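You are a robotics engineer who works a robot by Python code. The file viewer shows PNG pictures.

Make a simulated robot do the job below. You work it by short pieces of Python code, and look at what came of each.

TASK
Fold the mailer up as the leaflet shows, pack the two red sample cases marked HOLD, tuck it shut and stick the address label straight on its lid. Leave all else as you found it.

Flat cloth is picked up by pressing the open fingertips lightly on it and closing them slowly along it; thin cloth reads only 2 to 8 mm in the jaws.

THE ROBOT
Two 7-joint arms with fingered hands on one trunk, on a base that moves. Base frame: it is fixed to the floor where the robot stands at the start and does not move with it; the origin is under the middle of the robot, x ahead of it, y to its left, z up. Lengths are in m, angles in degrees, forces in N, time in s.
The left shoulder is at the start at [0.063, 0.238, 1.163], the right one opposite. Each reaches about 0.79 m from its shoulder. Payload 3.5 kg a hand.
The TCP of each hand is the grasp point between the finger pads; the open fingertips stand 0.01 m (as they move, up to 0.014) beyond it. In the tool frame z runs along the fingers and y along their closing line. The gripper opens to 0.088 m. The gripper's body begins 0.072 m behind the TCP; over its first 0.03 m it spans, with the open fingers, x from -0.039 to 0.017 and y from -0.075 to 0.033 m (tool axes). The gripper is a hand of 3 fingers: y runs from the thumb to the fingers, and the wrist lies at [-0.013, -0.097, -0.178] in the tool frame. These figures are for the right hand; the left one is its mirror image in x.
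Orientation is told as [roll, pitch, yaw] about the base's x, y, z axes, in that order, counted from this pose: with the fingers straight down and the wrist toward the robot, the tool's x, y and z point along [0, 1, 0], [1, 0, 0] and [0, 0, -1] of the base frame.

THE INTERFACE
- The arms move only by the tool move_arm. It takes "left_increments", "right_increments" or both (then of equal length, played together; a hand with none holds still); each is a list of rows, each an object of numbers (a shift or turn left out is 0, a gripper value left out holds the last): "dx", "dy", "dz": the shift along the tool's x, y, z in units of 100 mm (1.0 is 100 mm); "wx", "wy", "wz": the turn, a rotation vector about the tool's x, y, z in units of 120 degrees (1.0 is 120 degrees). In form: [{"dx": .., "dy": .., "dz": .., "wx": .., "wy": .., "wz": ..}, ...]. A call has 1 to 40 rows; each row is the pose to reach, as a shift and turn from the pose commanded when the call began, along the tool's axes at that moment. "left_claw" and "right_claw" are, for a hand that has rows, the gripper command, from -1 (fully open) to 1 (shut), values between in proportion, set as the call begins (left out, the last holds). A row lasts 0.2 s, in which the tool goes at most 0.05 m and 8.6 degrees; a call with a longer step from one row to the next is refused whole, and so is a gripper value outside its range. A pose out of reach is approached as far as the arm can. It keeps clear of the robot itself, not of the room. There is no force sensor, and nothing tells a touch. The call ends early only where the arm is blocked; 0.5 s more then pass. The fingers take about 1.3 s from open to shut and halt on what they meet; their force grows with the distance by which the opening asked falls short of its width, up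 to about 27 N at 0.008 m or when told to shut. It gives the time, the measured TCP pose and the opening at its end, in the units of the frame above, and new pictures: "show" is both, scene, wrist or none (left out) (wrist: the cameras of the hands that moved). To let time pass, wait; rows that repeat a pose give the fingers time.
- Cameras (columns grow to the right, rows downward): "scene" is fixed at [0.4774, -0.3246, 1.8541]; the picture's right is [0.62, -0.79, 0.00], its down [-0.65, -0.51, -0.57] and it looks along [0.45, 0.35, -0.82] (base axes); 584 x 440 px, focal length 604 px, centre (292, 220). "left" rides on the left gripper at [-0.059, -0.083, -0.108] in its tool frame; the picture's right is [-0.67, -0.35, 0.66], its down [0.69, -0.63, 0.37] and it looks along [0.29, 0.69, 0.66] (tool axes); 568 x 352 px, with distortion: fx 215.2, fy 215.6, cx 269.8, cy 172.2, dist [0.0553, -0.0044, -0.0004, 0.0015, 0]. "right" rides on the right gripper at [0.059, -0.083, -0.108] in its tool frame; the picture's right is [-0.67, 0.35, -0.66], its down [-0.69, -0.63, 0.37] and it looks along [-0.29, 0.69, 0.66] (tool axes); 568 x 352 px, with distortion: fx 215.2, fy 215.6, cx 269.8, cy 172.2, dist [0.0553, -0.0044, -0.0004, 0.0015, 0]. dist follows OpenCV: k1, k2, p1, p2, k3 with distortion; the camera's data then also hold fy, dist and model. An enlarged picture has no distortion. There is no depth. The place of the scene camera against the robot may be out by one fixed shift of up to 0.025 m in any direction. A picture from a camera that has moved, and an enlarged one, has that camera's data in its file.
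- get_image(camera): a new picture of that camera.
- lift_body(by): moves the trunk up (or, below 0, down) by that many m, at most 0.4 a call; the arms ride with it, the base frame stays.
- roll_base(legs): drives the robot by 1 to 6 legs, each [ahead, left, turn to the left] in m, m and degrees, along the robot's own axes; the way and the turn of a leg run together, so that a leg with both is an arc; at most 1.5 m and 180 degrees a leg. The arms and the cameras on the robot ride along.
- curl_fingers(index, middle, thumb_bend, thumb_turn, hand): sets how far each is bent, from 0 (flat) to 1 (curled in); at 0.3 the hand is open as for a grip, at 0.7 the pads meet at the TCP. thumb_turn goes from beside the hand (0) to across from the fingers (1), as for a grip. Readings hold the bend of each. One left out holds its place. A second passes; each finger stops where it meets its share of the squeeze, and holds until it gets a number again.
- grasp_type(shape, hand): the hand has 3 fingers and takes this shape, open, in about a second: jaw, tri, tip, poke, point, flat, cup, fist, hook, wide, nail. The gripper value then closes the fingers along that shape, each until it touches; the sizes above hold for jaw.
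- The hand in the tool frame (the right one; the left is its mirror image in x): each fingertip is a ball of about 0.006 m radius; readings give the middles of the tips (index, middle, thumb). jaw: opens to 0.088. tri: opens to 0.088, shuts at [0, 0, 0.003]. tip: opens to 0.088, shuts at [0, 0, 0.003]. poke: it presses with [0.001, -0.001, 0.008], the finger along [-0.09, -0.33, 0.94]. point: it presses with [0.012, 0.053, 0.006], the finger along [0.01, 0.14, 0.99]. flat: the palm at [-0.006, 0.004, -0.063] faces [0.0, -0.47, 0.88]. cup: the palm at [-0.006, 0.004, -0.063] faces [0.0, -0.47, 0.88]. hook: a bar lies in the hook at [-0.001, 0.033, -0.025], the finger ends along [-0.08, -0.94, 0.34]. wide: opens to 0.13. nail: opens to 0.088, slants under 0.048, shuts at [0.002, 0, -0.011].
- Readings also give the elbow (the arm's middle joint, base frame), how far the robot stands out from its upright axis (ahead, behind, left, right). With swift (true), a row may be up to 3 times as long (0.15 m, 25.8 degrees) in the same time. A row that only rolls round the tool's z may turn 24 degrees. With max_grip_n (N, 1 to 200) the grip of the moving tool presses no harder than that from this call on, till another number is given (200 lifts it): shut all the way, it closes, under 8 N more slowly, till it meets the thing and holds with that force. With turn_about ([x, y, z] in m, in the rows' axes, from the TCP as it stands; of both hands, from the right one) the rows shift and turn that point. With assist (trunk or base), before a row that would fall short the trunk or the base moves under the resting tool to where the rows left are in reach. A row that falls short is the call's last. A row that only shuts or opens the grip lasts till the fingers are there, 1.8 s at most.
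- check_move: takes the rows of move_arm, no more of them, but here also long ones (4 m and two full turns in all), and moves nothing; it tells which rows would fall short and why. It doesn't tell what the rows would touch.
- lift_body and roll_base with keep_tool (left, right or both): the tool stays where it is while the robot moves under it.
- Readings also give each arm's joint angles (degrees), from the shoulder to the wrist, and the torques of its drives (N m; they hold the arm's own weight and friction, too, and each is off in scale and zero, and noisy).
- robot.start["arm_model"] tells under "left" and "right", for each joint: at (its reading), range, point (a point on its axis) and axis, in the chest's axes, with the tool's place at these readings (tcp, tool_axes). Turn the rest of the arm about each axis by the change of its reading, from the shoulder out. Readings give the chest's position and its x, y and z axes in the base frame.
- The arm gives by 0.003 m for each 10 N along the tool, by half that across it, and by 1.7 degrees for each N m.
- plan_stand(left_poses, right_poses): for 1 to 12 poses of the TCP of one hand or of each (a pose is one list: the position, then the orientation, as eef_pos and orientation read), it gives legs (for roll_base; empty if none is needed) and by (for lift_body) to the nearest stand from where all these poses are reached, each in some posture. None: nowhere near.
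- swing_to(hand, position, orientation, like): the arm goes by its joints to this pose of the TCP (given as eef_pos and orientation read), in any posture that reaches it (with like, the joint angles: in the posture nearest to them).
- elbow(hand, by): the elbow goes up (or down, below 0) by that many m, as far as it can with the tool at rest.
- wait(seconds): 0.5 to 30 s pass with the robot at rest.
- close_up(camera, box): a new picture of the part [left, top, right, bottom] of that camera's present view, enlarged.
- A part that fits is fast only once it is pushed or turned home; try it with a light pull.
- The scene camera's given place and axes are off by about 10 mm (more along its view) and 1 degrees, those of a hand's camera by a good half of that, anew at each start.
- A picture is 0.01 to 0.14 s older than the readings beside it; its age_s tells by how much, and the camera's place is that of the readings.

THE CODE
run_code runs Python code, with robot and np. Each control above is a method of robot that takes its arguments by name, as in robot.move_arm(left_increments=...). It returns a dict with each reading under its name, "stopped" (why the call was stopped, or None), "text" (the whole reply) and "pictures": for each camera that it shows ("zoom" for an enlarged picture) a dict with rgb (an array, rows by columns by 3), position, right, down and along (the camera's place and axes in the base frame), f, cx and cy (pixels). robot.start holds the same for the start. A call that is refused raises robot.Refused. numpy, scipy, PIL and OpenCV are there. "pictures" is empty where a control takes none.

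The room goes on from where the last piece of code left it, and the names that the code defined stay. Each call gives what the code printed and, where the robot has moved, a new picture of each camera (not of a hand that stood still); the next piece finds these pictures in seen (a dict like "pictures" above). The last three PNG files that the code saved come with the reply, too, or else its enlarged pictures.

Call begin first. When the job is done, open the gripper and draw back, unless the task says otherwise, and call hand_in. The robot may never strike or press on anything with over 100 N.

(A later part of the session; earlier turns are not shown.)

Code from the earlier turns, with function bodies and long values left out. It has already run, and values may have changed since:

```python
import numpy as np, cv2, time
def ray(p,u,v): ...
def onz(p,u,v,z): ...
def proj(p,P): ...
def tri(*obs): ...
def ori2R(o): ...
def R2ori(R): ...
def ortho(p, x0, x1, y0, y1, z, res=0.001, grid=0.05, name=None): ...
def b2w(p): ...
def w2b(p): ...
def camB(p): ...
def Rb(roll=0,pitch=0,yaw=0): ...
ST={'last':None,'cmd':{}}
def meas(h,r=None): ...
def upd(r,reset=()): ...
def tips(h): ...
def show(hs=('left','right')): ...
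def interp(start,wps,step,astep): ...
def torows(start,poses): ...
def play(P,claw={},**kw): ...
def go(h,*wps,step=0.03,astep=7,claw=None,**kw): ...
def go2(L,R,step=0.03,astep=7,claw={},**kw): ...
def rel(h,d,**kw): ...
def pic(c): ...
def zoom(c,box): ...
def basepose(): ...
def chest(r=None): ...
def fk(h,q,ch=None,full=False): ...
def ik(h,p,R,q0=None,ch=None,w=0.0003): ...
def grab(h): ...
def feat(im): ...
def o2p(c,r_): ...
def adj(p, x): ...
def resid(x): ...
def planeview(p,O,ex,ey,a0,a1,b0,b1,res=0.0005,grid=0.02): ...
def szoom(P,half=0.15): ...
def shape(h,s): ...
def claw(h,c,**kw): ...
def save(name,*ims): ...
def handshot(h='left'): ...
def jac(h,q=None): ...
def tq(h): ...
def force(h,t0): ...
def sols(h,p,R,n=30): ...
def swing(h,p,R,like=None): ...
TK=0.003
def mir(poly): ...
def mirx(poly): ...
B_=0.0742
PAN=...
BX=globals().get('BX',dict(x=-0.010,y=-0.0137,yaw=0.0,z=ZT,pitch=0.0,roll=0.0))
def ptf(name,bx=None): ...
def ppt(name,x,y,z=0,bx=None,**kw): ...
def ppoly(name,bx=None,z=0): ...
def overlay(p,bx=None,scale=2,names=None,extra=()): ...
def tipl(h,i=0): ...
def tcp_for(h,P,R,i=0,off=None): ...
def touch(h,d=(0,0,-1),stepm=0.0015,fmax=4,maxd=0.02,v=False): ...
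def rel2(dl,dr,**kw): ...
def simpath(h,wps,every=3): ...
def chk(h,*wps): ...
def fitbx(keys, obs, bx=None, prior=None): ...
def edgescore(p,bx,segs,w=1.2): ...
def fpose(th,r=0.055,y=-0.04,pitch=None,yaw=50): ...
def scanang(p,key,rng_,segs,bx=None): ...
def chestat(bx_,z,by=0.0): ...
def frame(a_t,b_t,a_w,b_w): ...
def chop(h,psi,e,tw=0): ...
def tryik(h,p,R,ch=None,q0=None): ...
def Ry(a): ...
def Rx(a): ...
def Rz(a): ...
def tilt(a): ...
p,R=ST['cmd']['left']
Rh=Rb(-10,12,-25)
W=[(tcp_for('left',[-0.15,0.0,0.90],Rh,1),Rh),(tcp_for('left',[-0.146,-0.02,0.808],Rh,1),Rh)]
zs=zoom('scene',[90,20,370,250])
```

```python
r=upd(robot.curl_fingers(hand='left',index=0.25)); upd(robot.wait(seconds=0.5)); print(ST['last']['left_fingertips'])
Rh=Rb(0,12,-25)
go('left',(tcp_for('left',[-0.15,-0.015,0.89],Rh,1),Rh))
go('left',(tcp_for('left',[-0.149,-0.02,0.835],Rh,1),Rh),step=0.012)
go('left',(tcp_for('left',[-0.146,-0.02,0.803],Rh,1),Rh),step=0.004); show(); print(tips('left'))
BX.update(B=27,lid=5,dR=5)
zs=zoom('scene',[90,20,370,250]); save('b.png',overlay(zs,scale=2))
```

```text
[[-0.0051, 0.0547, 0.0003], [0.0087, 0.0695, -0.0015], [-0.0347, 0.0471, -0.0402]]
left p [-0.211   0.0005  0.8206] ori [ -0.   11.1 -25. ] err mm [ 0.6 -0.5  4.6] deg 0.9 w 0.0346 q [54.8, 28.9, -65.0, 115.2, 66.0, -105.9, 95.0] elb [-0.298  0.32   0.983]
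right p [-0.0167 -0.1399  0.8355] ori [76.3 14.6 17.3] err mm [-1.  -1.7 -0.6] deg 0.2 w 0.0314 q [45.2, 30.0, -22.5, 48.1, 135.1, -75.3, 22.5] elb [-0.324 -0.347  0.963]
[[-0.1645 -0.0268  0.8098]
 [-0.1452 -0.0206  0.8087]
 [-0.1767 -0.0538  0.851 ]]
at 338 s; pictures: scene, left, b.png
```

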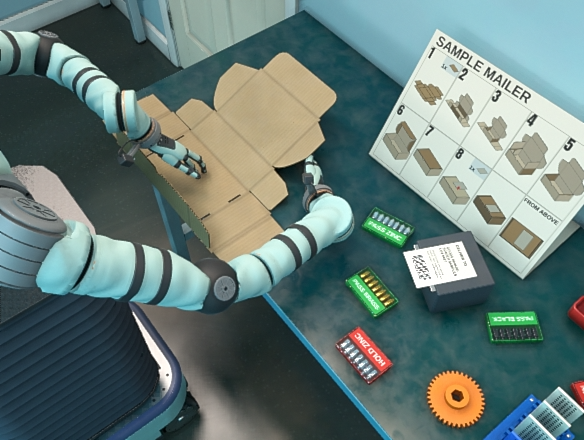

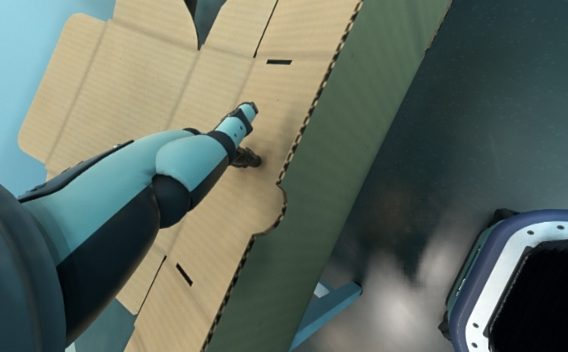

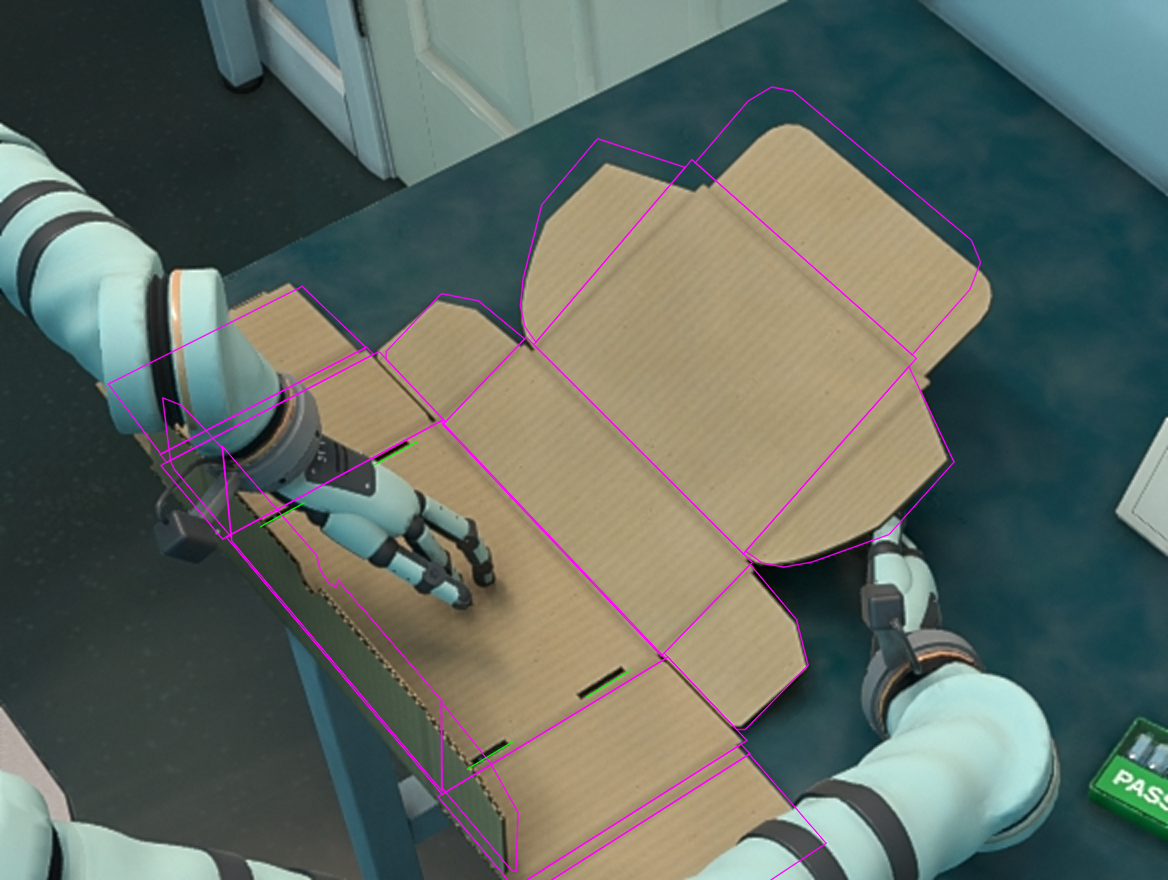

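```python
BX.update(x=-0.175)
def pol(r,a,y): 
    return np.array([BX['x']+B_+r*np.cos(np.radians(a)),y,0.8005+r*np.sin(np.radians(a))])
rel('left',[0,0,-0.002])
W=[]
for r_,a,y,psi,e,tw in[(0.158,24,-0.138,64,18,0),(0.155,30,-0.125,68,15,0),(0.152,40,-0.122,73,12,0),(0.15,50,-0.12,78,10,0),(0.148,58,-0.12,80,10,0)]:
    R=chop('right',psi,e,tw); W.append((tcp_for('right',pol(r_,a,y),R,2),R))
simpath('right',W); print(chk('right',*W))
go('right',*W,step=0.008,astep=3); show(); print(tips('right'),tips('left'))
BX.update(B=55,lid=15,dR=15)
zs=zoom('scene',[90,0,370,230]); save('b.png',overlay(zs,scale=2))
```

```text
0 e0.0000 [ 47.  28. -22.  43. 137. -78.  19.] elb [-0.32 -0.33  0.97] wr [-0.04 -0.32  0.88]
3 e0.0000 [ 46.  29. -21.  50. 149. -94.  24.] elb [-0.32 -0.34  0.97] wr [-0.04 -0.32  0.91]
4 e0.0000 [ 43.  32. -21.  58. 150. -94.  27.] elb [-0.34 -0.36  0.96] wr [-0.06 -0.32  0.92]
every row is in reach
right fingertips at the last pose, as now bent (base frame): [[1.116, 0.26, 0.894], [1.113, 0.262, 0.877], [1.119, 0.226, 0.924]]
left p [-0.2119  0.0004  0.8179] ori [ -0.2  11.1 -25. ] err mm [-0.3 -0.6  3.9] deg 0.9 w 0.0347 q [54.4, 28.9, -65.2, 115.2, 65.3, -105.5, 94.8] elb [-0.298  0.32   0.98 ]
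right p [-0.0857 -0.1238  0.8939] ori [83.2  7.5 36.4] err mm [-0.6 -1.1 -1.4] deg 0.3 w 0.0321 q [41.9, 31.8, -20.8, 59.7, 148.8, -93.6, 28.0] elb [-0.34  -0.36   0.959]
[[-0.0327 -0.0889  0.8931]
 [-0.0368 -0.0889  0.8769]
 [-0.0224 -0.121   0.9243]] [[-0.1647 -0.0278  0.8067]
 [-0.1438 -0.0204  0.8078]
 [-0.1776 -0.0538  0.8484]]
at 342 s; pictures: scene, right, b.png
```

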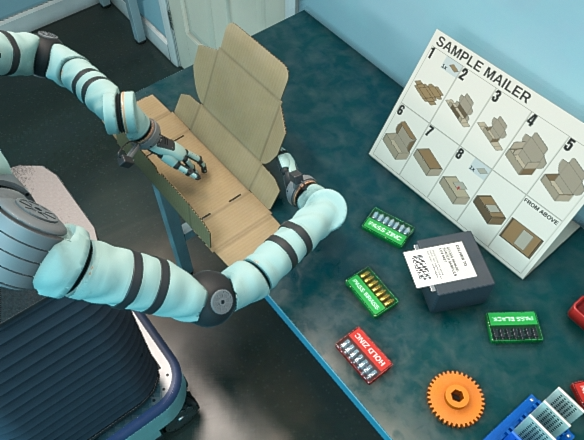

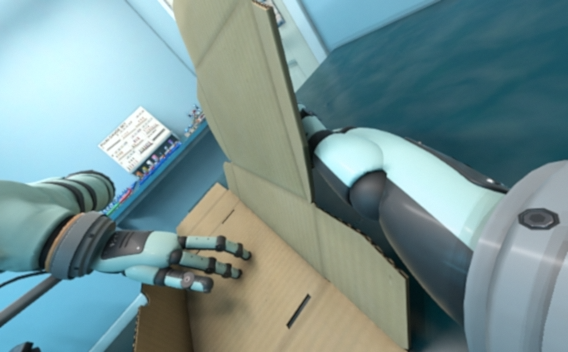

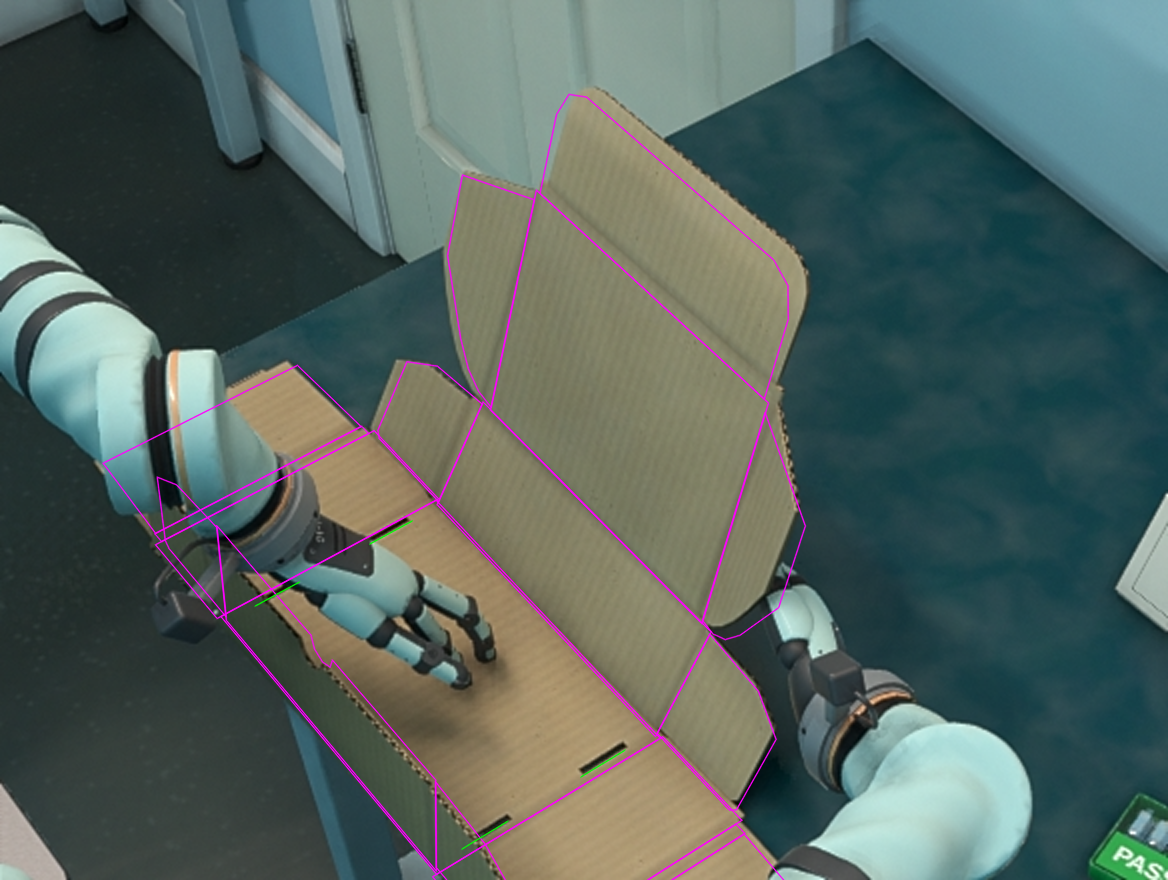

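```python
r=upd(robot.curl_fingers(hand='right',index=0.36,middle=0.38)); upd(robot.wait(seconds=0.5)); print(ST['last']['right_fingertips'],ST['last']['right_bend'])
om=(tipl('right',0)+tipl('right',1))/2
print(meas('right')[0]+meas('right')[1]@om)
W=[]
for r_,a,y,psi,e,tw in[(0.095,62,-0.095,80,12,0),(0.08,68,-0.095,82,14,0),(0.066,74,-0.095,84,16,0),(0.06,80,-0.095,85,18,0),(0.058,88,-0.095,85,20,0)]:
    R=chop('right',psi,e,tw); W.append((pol(r_,a,y)-R@om,R))
simpath('right',W); print(chk('right',*W))
go('right',*W,step=0.006,astep=3); show(); print(tips('right'),tips('left'))
BX.update(B=93,lid=2,dR=5)
zs=zoom('scene',[90,0,370,230]); save('b.png',overlay(zs,scale=2))
```

```text
[[0.0047, 0.0489, 0.0022], [-0.0102, 0.0452, 0.0059], [0.0347, 0.0472, -0.0394]] [0.32, 0.34, 0.34, 0.17]
[-0.051  -0.0923  0.8853]
0 e0.0000 [ 41.  33. -21.  61. 148. -93.  29.] elb [-0.34 -0.36  0.96] wr [-0.06 -0.32  0.92]
3 e0.0000 [ 39.  35. -25.  67. 145. -95.  32.] elb [-0.35 -0.38  0.96] wr [-0.07 -0.32  0.92]
4 e0.0000 [ 38.  37. -25.  71. 143. -93.  34.] elb [-0.36 -0.38  0.96] wr [-0.08 -0.32  0.93]
every row is in reach
right fingertips at the last pose, as now bent (base frame): [[1.054, 0.271, 0.865], [1.047, 0.268, 0.851], [1.076, 0.245, 0.903]]
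left p [-0.213   0.0016  0.8181] ori [ -0.2  11.  -25.2] err mm [-1.4  0.6  4.1] deg 1.0 w 0.0353 q [54.4, 28.9, -65.2, 115.2, 65.3, -105.4, 94.7] elb [-0.298  0.32   0.98 ]
right p [-0.1308 -0.1261  0.8743] ori [76.1 14.3 40.1] err mm [-0.   0.3  0.5] deg 0.3 w 0.0384 q [37.4, 36.2, -23.7, 71.8, 141.9, -93.5, 34.9] elb [-0.363 -0.384  0.955]
[[-0.1045 -0.0969  0.8693]
 [-0.1025 -0.0993  0.8528]
 [-0.0684 -0.1126  0.9045]] [[-0.1627 -0.0263  0.8099]
 [-0.1441 -0.0185  0.8087]
 [-0.1789 -0.0526  0.8487]]
at 347 s; pictures: scene, right, b.png
```

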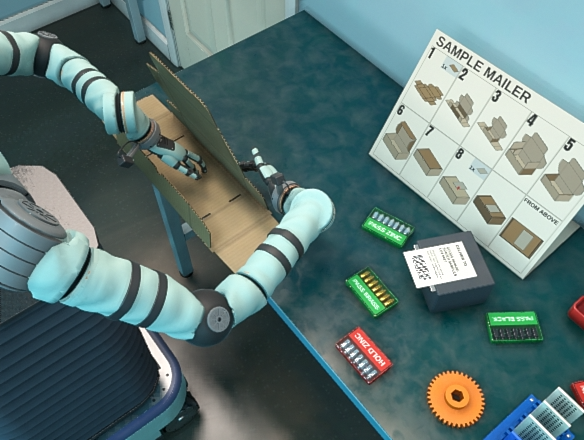

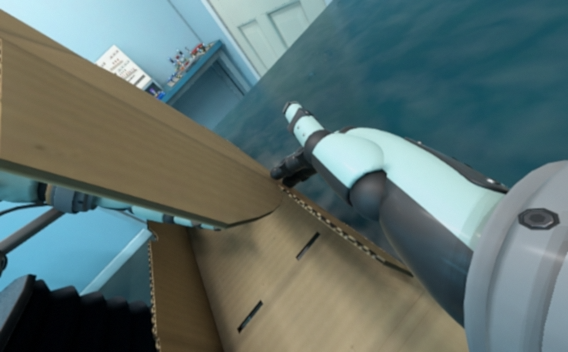

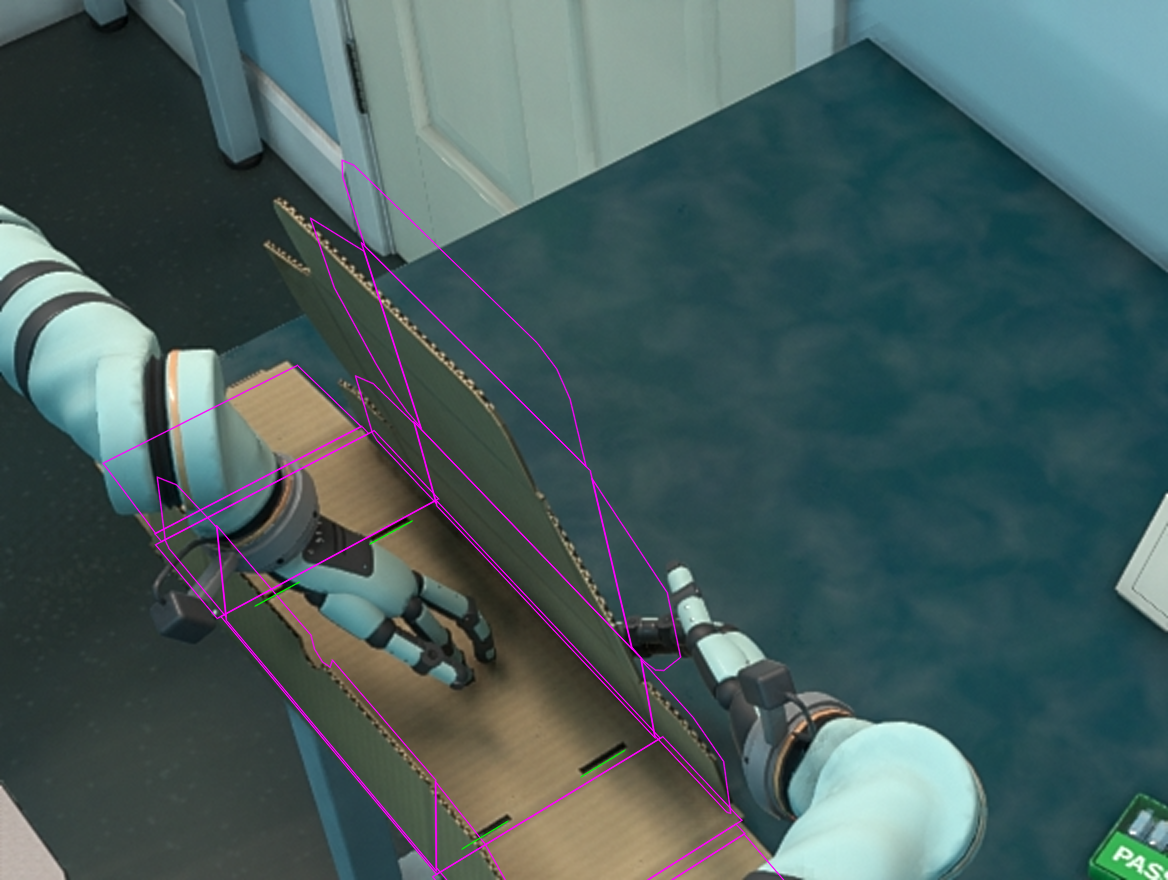

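```python
def bpose(a,r_=0.058,y=-0.095):
    R=chop('right',85,np.interp(a,[60,88,125],[18,20,32]),0); return pol(r_,a,y)-R@om,R
go('right',*[bpose(a) for a in range(92,119,2)],step=0.004,astep=3); show(); print(tips('right'),tips('left'))
t=tips('right'); print('ang',[np.degrees(np.arctan2(q[2]-0.8005,q[0]-BX['x']-B_)) for q in t[:2]])
BX.update(B=127,lid=-5,dR=25)
zs=zoom('scene',[90,0,370,230]); save('b.png',overlay(zs,scale=2)); save('a.png',overlay(pic('right')))
```

```text
left p [-0.2114 -0.0008  0.8174] ori [ -0.2  10.8 -25. ] err mm [ 0.2 -1.7  3.4] deg 1.2 w 0.0352 q [54.4, 28.9, -65.2, 115.2, 65.2, -105.4, 94.7] elb [-0.301  0.319  0.979]
right p [-0.1566 -0.1262  0.8744] ori [68.4 20.6 36.7] err mm [ 3.1 -3.   1.9] deg 1.4 w 0.039 q [34.2, 42.3, -26.4, 86.5, 132.3, -87.0, 44.2] elb [-0.381 -0.413  0.961]
[[-0.131  -0.0992  0.8633]
 [-0.1203 -0.0982  0.8475]
 [-0.0937 -0.1091  0.9016]] [[-0.1668 -0.0286  0.8066]
 [-0.1439 -0.0206  0.8078]
 [-0.1772 -0.0548  0.8482]]
ang [np.float64(115.70367674572707), np.float64(112.48281241652501)]
at 350 s; pictures: scene, right, b.png, a.png
```

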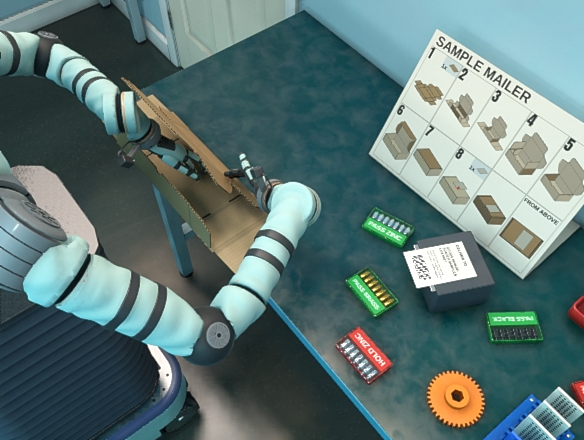

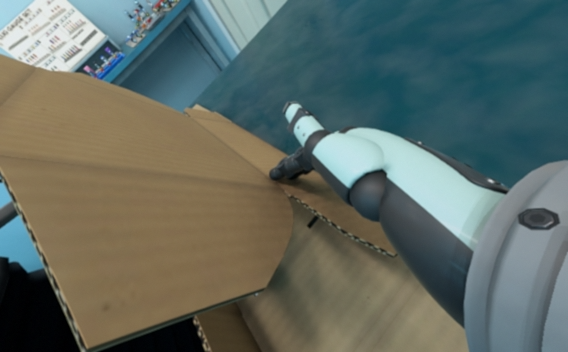

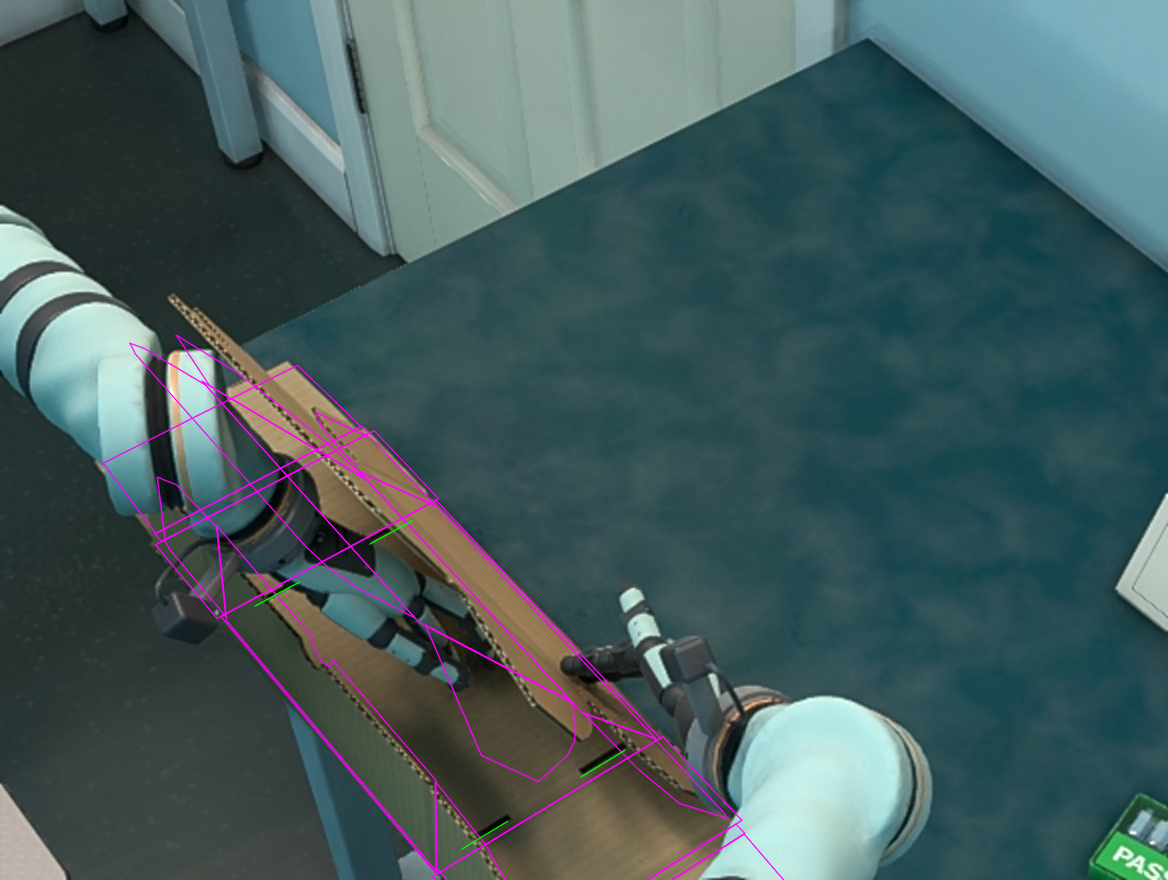

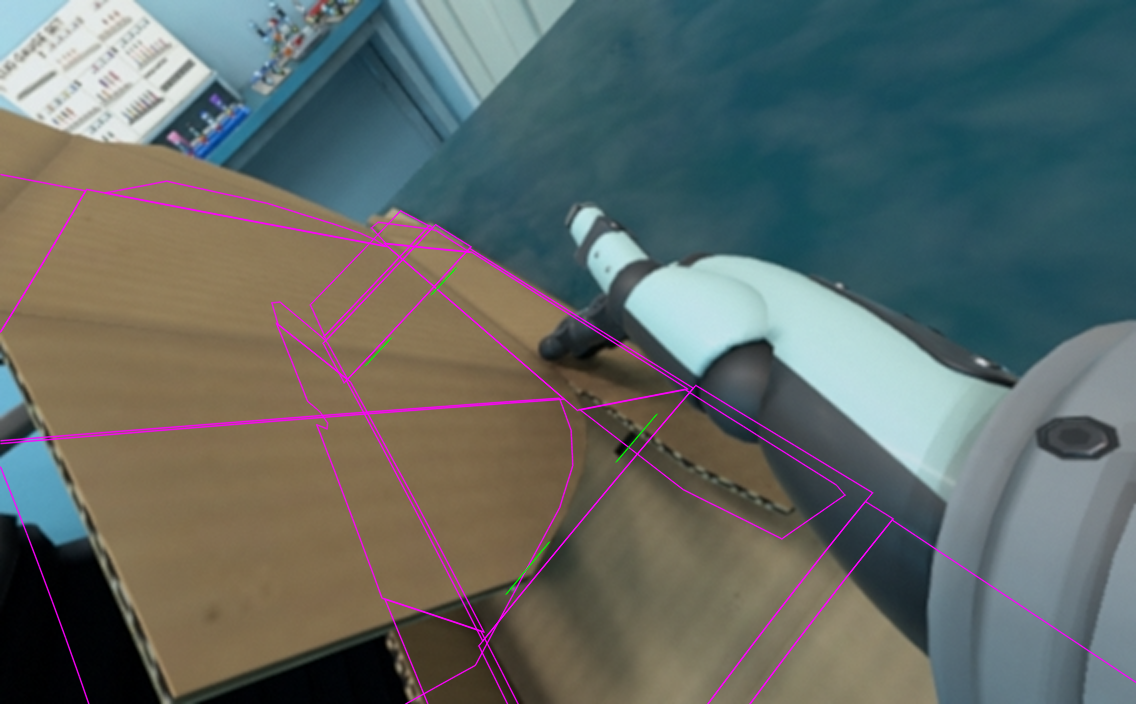

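```python
go('right',*[bpose(a) for a in range(120,129,2)],step=0.004,astep=3); show(); print(tips('right'),tips('left'))
t=tips('right'); print('ang',[np.degrees(np.arctan2(q[2]-0.8005,q[0]-BX['x']-B_)) for q in t[:2]])
a=overlay(pic('right'),scale=1)
go('right',*[bpose(a) for a in range(124,59,-4)],step=0.008,astep=3)
robot.wait(seconds=1)
BX.update(B=88,lid=2,dR=25)
zs=zoom('scene',[90,0,370,230]); save('b.png',overlay(zs,scale=2)); pr=pic('right'); save('a.png',a,overlay(pr,scale=1))
```

```text
left p [-0.2113 -0.0008  0.8175] ori [ -0.2  10.8 -25. ] err mm [ 0.3 -1.8  3.5] deg 1.2 w 0.0349 q [54.4, 28.9, -65.1, 115.1, 65.2, -105.4, 94.7] elb [-0.301  0.319  0.979]
right p [-0.165  -0.125   0.8718] ori [66.3 21.9 35.9] err mm [ 3.2 -2.6  3.6] deg 1.6 w 0.0383 q [33.5, 43.3, -27.1, 89.2, 129.7, -85.7, 45.9] elb [-0.385 -0.417  0.963]
[[-0.138  -0.0972  0.8607]
 [-0.1254 -0.0955  0.8456]
 [-0.1021 -0.1069  0.8984]] [[-0.1676 -0.0274  0.8064]
 [-0.1438 -0.0207  0.8079]
 [-0.1771 -0.0549  0.8483]]
ang [np.float64(121.70194032857815), np.float64(118.61037871431166)]
at 357 s; pictures: scene, right, b.png, a.png
```

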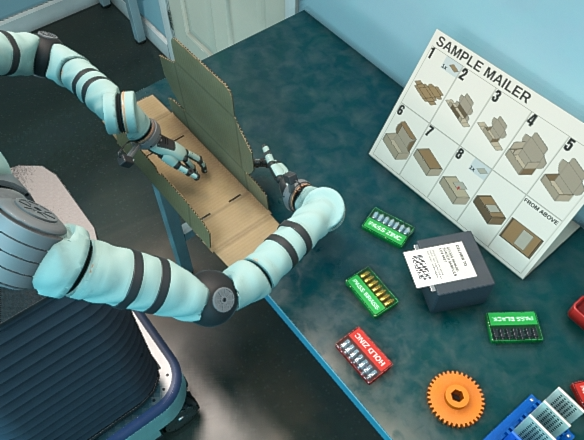

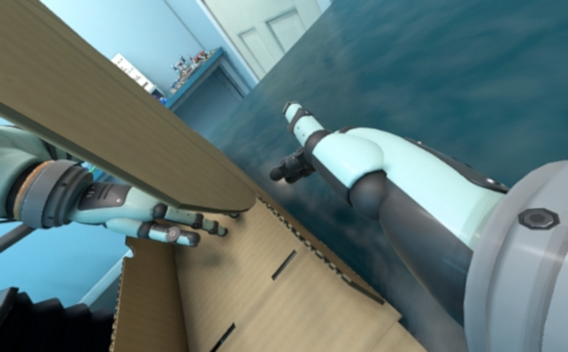

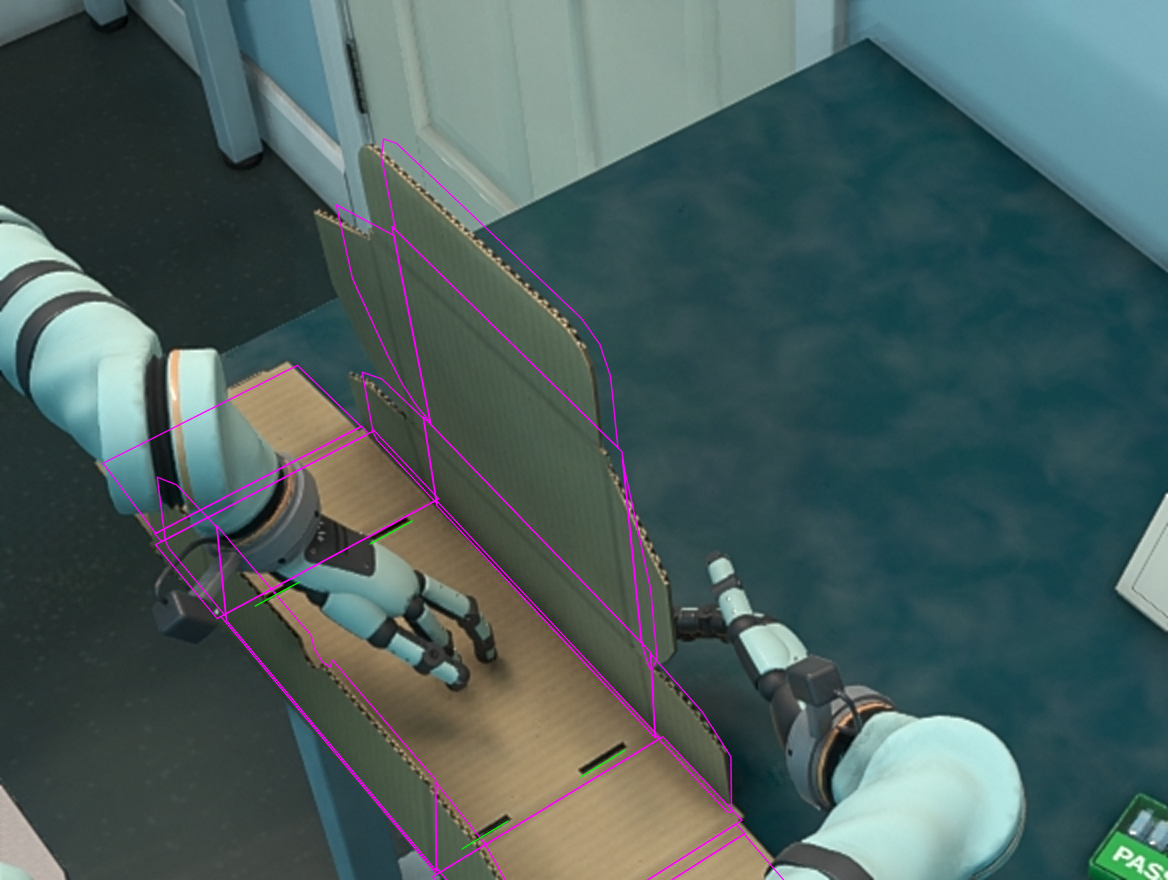

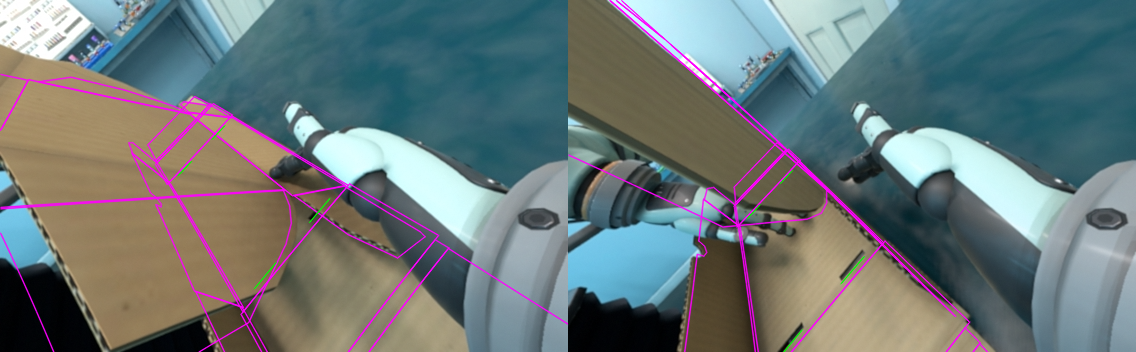

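```python
lib15=r'''
def handpts(h,tp=None):
    s=1 if h=='right' else -1
    tp=np.array(ST['last'][h+'_fingertips'] if tp is None else tp,float); S=[]
    def seg(a,b,r0,r1,nm,n=5):
        for t in np.linspace(0,1,n): S.append((np.array(a)*(1-t)+np.array(b)*t,r0*(1-t)+r1*t,nm))
    for k,kx,nm in((0,0.006,'index'),(1,-0.011,'middle')):
        a=np.array([s*kx,0.022,-0.064]); b=tp[k]; L=np.linalg.norm(b-a); d=(b-a)/L; n=np.array([0,d[2],-d[1]])
        bul=np.sqrt(max(0,0.040**2-(L/2)**2))*0.75
        m1=a+d*L*0.45+n*bul; m2=a+d*L*0.8+n*bul*0.75
        seg(a,m1,0.008,0.007,nm); seg(m1,m2,0.007,0.007,nm,3); seg(m2,b,0.007,0.006,nm+'tip',3)
    a=np.array([s*0.004,-0.025,-0.08]); b=tp[2]; L=np.linalg.norm(b-a); d=(b-a)/L; n=np.array([0,-d[2],d[1]]); bul=np.sqrt(max(0,0.044**2-(L/2)**2))*0.7
    m1=a+d*L*0.45+n*bul; m2=a+d*L*0.8+n*bul*0.9
    seg(a,m1,0.013,0.011,'thumb'); seg(m1,m2,0.008,0.007,'thumb',3); seg(m2,b,0.007,0.006,'thumbtip',3)
    for x in(0.006,-0.012): seg([s*x,-0.045,-0.095],[s*x,0.016,-0.07],0.016,0.012,'palm')
    c=np.array([-s*0.013,-0.060,-0.122]); e1=np.array([1.,0,0]); e2=np.array([0,0.8,-0.6])
    for t in np.linspace(0,2*np.pi,10,endpoint=False): S.append((c+0.026*(np.cos(t)*e1+np.sin(t)*e2),0.014,'flange'))
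    S.append((np.array([-s*0.013,-0.082,-0.155]),0.043,'wrist')); S.append((np.array([-s*0.013,-0.097,-0.178]),0.05,'wrist'))
    seg([s*0.02,-0.07,-0.12],[s*0.064,-0.092,-0.116],0.008,0.02,'camera',3)
    return np.array([q[0] for q in S]),np.array([q[1] for q in S]),[q[2] for q in S]
def polydist(P,name,bx):
    R,t=ptf(name,bx); L=(P-t)@R; Q=np.array(PAN[name][3]); A=Q; B=np.roll(Q,-1,0); D=B-A
    tt=np.clip(((L[:,None,:2]-A)*D).sum(2)/(D*D).sum(1),0,1); d2=np.linalg.norm(L[:,None,:2]-A-tt[...,None]*D,axis=2).min(1)
    x,y=L[:,0:1],L[:,1:2]; cr=((A[:,1]>y)!=(B[:,1]>y))&(x<D[:,0]*(y-A[:,1])/np.where(D[:,1]==0,1e-12,D[:,1])+A[:,0]); d2[cr.sum(1)%2==1]=0
    return np.hypot(d2,np.maximum(0,np.abs(L[:,2]+TK/2)-TK/2))
def clear(h,pose,bx=None,tp=None,other=None,lim=0.008,q=None):
    bx=bx or BX; p,R=pose; C,r,nm=handpts(h,tp); P=p+C@R.T; out={}
    if q is not None:
        pts=fk(h,q,full=True)[2]
        F=pts[5]+(pts[3]-pts[5])*np.linspace(0.15,1,7)[:,None]; P=np.vstack([P,F]); r=np.r_[r,np.full(7,0.045)]; nm=nm+['forearm']*7
    def rec(d,n):
        for i in np.where(d<lim)[0]:
            k=nm[i]+'>'+n; out[k]=min(out.get(k,9),d[i])
    for n in PAN: rec(polydist(P,n,bx)-r,n)
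    dx=np.maximum(0,-0.215-P[:,0]); dy=np.maximum(0,P[:,1]-0.295); dz=np.maximum(0,P[:,2]-0.799)
    rec(np.sqrt(dx**2+dy**2+dz**2)-r,'bench')
    g='left' if h=='right' else 'right'; po,Ro=other or ST['cmd'][g]; Co,ro,_=handpts(g); Po=po+Co@Ro.T
    rec((np.linalg.norm(P[:,None]-Po[None],axis=2)-ro).min(1)-r-0.01,'otherhand')
    return {k:int(round(v*1000)) for k,v in out.items()}
def review(h,items,tp=None,other=None,lim=0.006):
    q=np.array(ST['last'][h+'_joint angles'],float); last=ST['cmd'][h]
    for it in items:
        pose=it[0]; b=dict(BX); b.update(it[1] if len(it)>1 else {})
        for p,R in interp(last,[pose],0.08,25): q,e=ik(h,p,R,q)
        last=pose
        print(it[1] if len(it)>1 else '',q.round(0).astype(int).tolist(),'E%.3f'%e if e>0.002 else '',clear(h,pose,b,tp,other,lim,q))
'''
open('lib.py','a').write(lib15); exec(lib15)
p,R=ST['cmd']['right']
go('right',(p+[0.02,-0.13,0.04],R),([-0.16,-0.36,0.97],Rb(30,0,60)))
show(['right'])
pr=pic('right'); zs=zoom('scene',[90,20,330,280]); BX.update(B=92,lid=0,F=94,dR=8)
save('a.png',overlay(pr)); save('b.png',overlay(zs)); print(clear('left',meas('left')))
```

```text
right p [-0.1598 -0.361   0.9698] ori [30.   0.2 59.8] err mm [ 0.2 -1.  -0.2] deg 0.3 w 0.0385 q [34.7, 59.0, -0.5, 80.4, 154.4, -132.7, 16.6] elb [-0.396 -0.48   1.033]
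{'indextip>base': -1, 'middletip>base': 0, 'indextip>bench': 2, 'middletip>bench': 3}
at 360 s; pictures: scene, right, a.png, b.png
```

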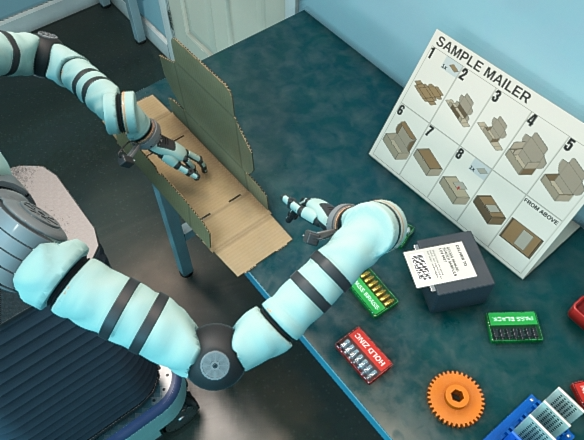

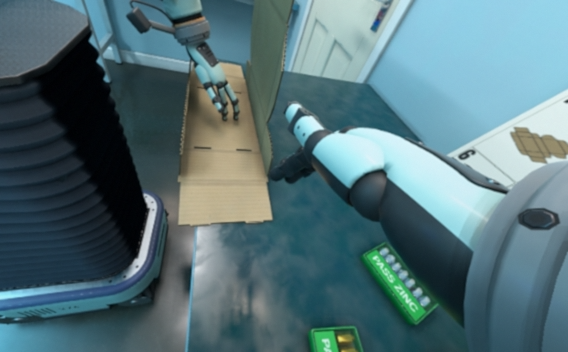

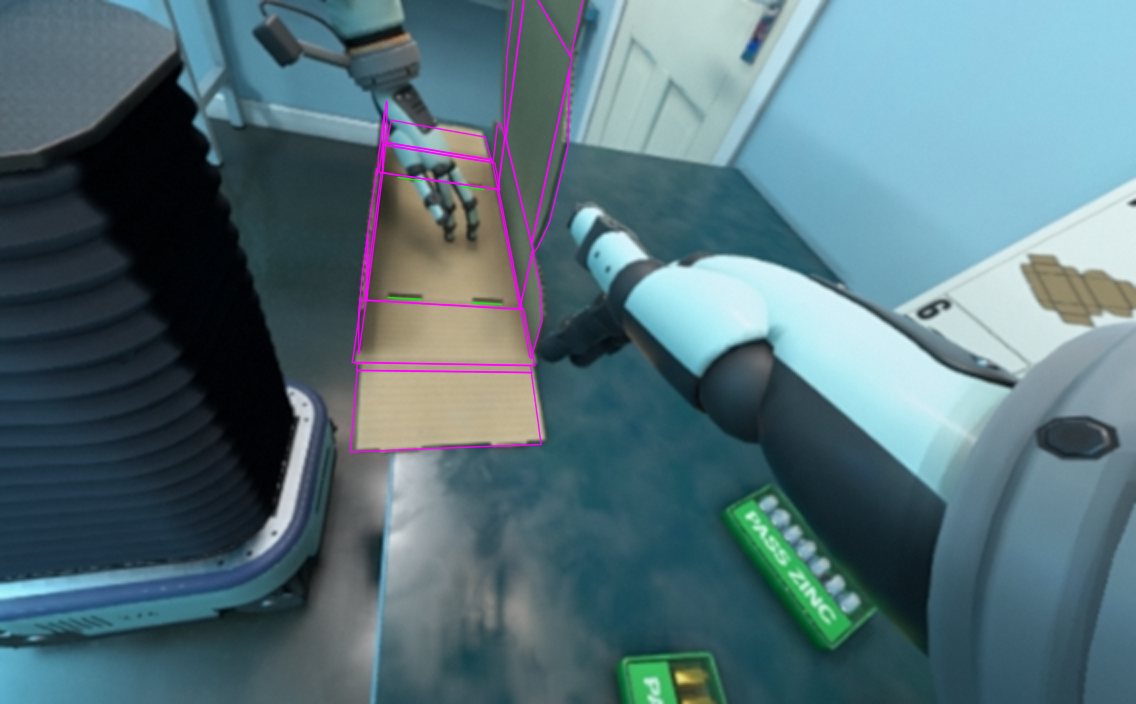

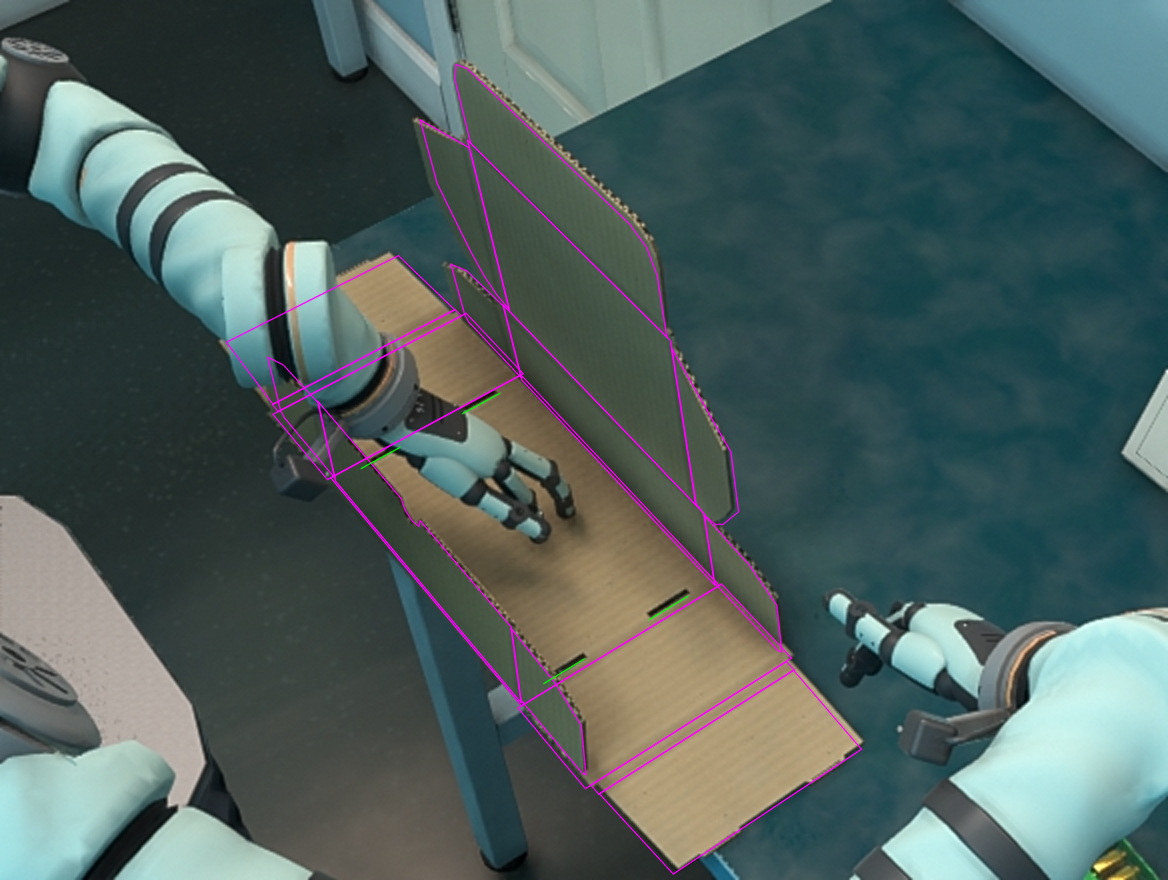

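```python
h2=lambda u,v:((u+0.5)/2-0.5,(v+0.5)/2-0.5)
open('lib.py','a').write("\nh2=lambda u,v:((u+0.5)/2-0.5,(v+0.5)/2-0.5)\n")
BX.update(fitbx(['x','y','yaw'],[(zs,'base',(0.039,0.1096),h2(481,401)),(zs,'base',(0.039,-0.1096),h2(668,602)),(zs,'iR',(0.0685,-0.267),h2(859,742)),(zs,'iR',(-0.0685,-0.267),h2(679,866)),(zs,'iL',(0.0685,0.267),h2(395,255)),(pr,'base',(0.039,-0.1096),h2(488,300)),(pr,'base',(-0.039,-0.1096),h2(405,296))]))
shape('right','point'); upd(robot.wait(seconds=0.5)); print(ST['last']['right_fingertips'])
def earpose(h,name,a,R,r_=0.056,hh=0.04,gap=0.0):
    sx=-1 if name[1]=='F' else 1; sy=1 if name[2]=='L' else -1
    P=ppt(name,sx*(0.074+hh),sy*(0.112+r_),-(TK+0.006+gap),**{name:a}); return tcp_for(h,P,R),R
IB=[(earpose('right','eBR',a,Rb(0,-10,np.interp(a,[0,115],[90,80]))),{'eBR':max(a,0)}) for a in(-20,0,20,45,70,90,105,118)]
review('right',IB)
IF=[(earpose('right','eFR',a,Rb(0,-5,np.interp(a,[0,115],[35,85]))),{'eFR':max(a,0),'eBR':80}) for a in(-20,0,20,45,70,90,105,118)]
review('right',IF)
```

```text
{'x': -0.1737, 'y': -0.0103, 'yaw': 0.7567} res [-1.1 -0.5  0.2  0.3  1.7 -0.  -1.5  0.8 -0.3 -0.9  0.3  0.5  0.9  0.3]
[[0.0118, 0.0522, 0.0001], [-0.0078, -0.0058, -0.0477], [0.0152, 0.0256, -0.0226]]
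{'eBR': 0} [44, 23, 6, 65, 111, -125, -38]  {}
{'eBR': 0} [40, 25, 5, 71, 114, -126, -35]  {'index>eBR': 1, 'indextip>eBR': 0}
{'eBR': 20} [35, 25, 6, 79, 114, -126, -31]  {'index>eBR': 1, 'indextip>eBR': 0}
{'eBR': 45} [29, 24, 5, 88, 113, -123, -27]  {'index>eBR': 0, 'indextip>eBR': 0}
{'eBR': 70} [26, 22, 5, 95, 110, -121, -24]  {'index>eBR': 0, 'indextip>eBR': 0}
{'eBR': 90} [24, 20, 4, 99, 107, -120, -21]  {'index>eBR': -1, 'indextip>eBR': -1}
{'eBR': 105} [24, 18, 3, 100, 104, -118, -20]  {'index>eBR': -1, 'indextip>eBR': -1}
{'eBR': 118} [24, 16, 2, 101, 101, -117, -19]  {'index>eBR': -2, 'indextip>eBR': -2}
{'eFR': 0, 'eBR': 80} [-14, 28, 0, 142, 69, -89, 12] E0.015 {}
{'eFR': 0, 'eBR': 80} [-12, 28, 0, 142, 67, -91, 14] E0.003 {'index>eFR': -2, 'indextip>eFR': -2}
{'eFR': 20, 'eBR': 80} [-6, 32, 1, 136, 77, -91, 8]  {'index>eFR': -2, 'indextip>eFR': -2}
{'eFR': 45, 'eBR': 80} [3, 35, -1, 127, 86, -93, -1]  {'index>eFR': -2, 'indextip>eFR': -2}
{'eFR': 70, 'eBR': 80} [11, 35, -5, 119, 94, -96, -8]  {'index>eFR': -2, 'indextip>eFR': -2}
{'eFR': 90, 'eBR': 80} [17, 35, -9, 113, 99, -99, -13]  {'index>eFR': -2, 'indextip>eFR': -2}
{'eFR': 105, 'eBR': 80} [21, 34, -11, 109, 103, -102, -16]  {'index>eFR': -2, 'indextip>eFR': -2}
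{'eFR': 118, 'eBR': 80} [24, 33, -13, 108, 105, -103, -18]  {'index>eFR': -2, 'indextip>eFR': -2}
at 362 s; pictures: scene, right
```

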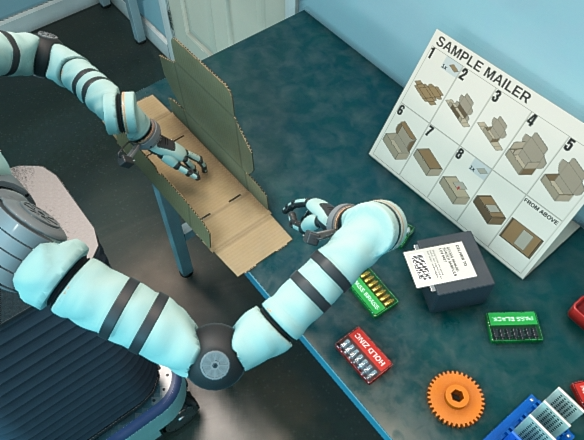

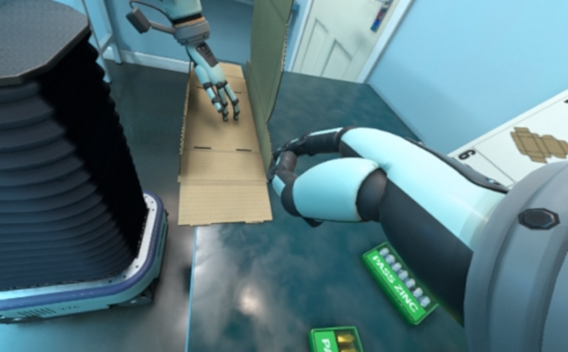

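```python
def eb(a,**k): return earpose('right','eBR',a,Rb(0,-12,np.interp(a,[0,115],[85,80])),**k)
p,R=eb(-22)
go('right',(p+[0,-0.05,0.06],R)); go('right',(p,R),step=0.015)
go('right',*[eb(a) for a in range(-16,117,6)],step=0.008); show(['right'])
BX['eBR']=116; a=overlay(pic('right'),scale=1)
go('right',*[eb(a) for a in range(110,44,-10)],step=0.012)
BX['eBR']=78
pr=pic('right'); save('a.png',a,overlay(pr,scale=1)); pl=pic('left'); save('b.png',overlay(pl))
```

```text
right p [-0.1511 -0.1602  0.828 ] ori [  0.2 -12.5  79.9] err mm [-0.6 -3.6  0.4] deg 0.5 w 0.0806 q [22.9, 13.5, 6.0, 101.1, 103.1, -121.1, -19.7] elb [-0.43  -0.302  0.876]
at 373 s; pictures: scene, right, a.png, b.png
```

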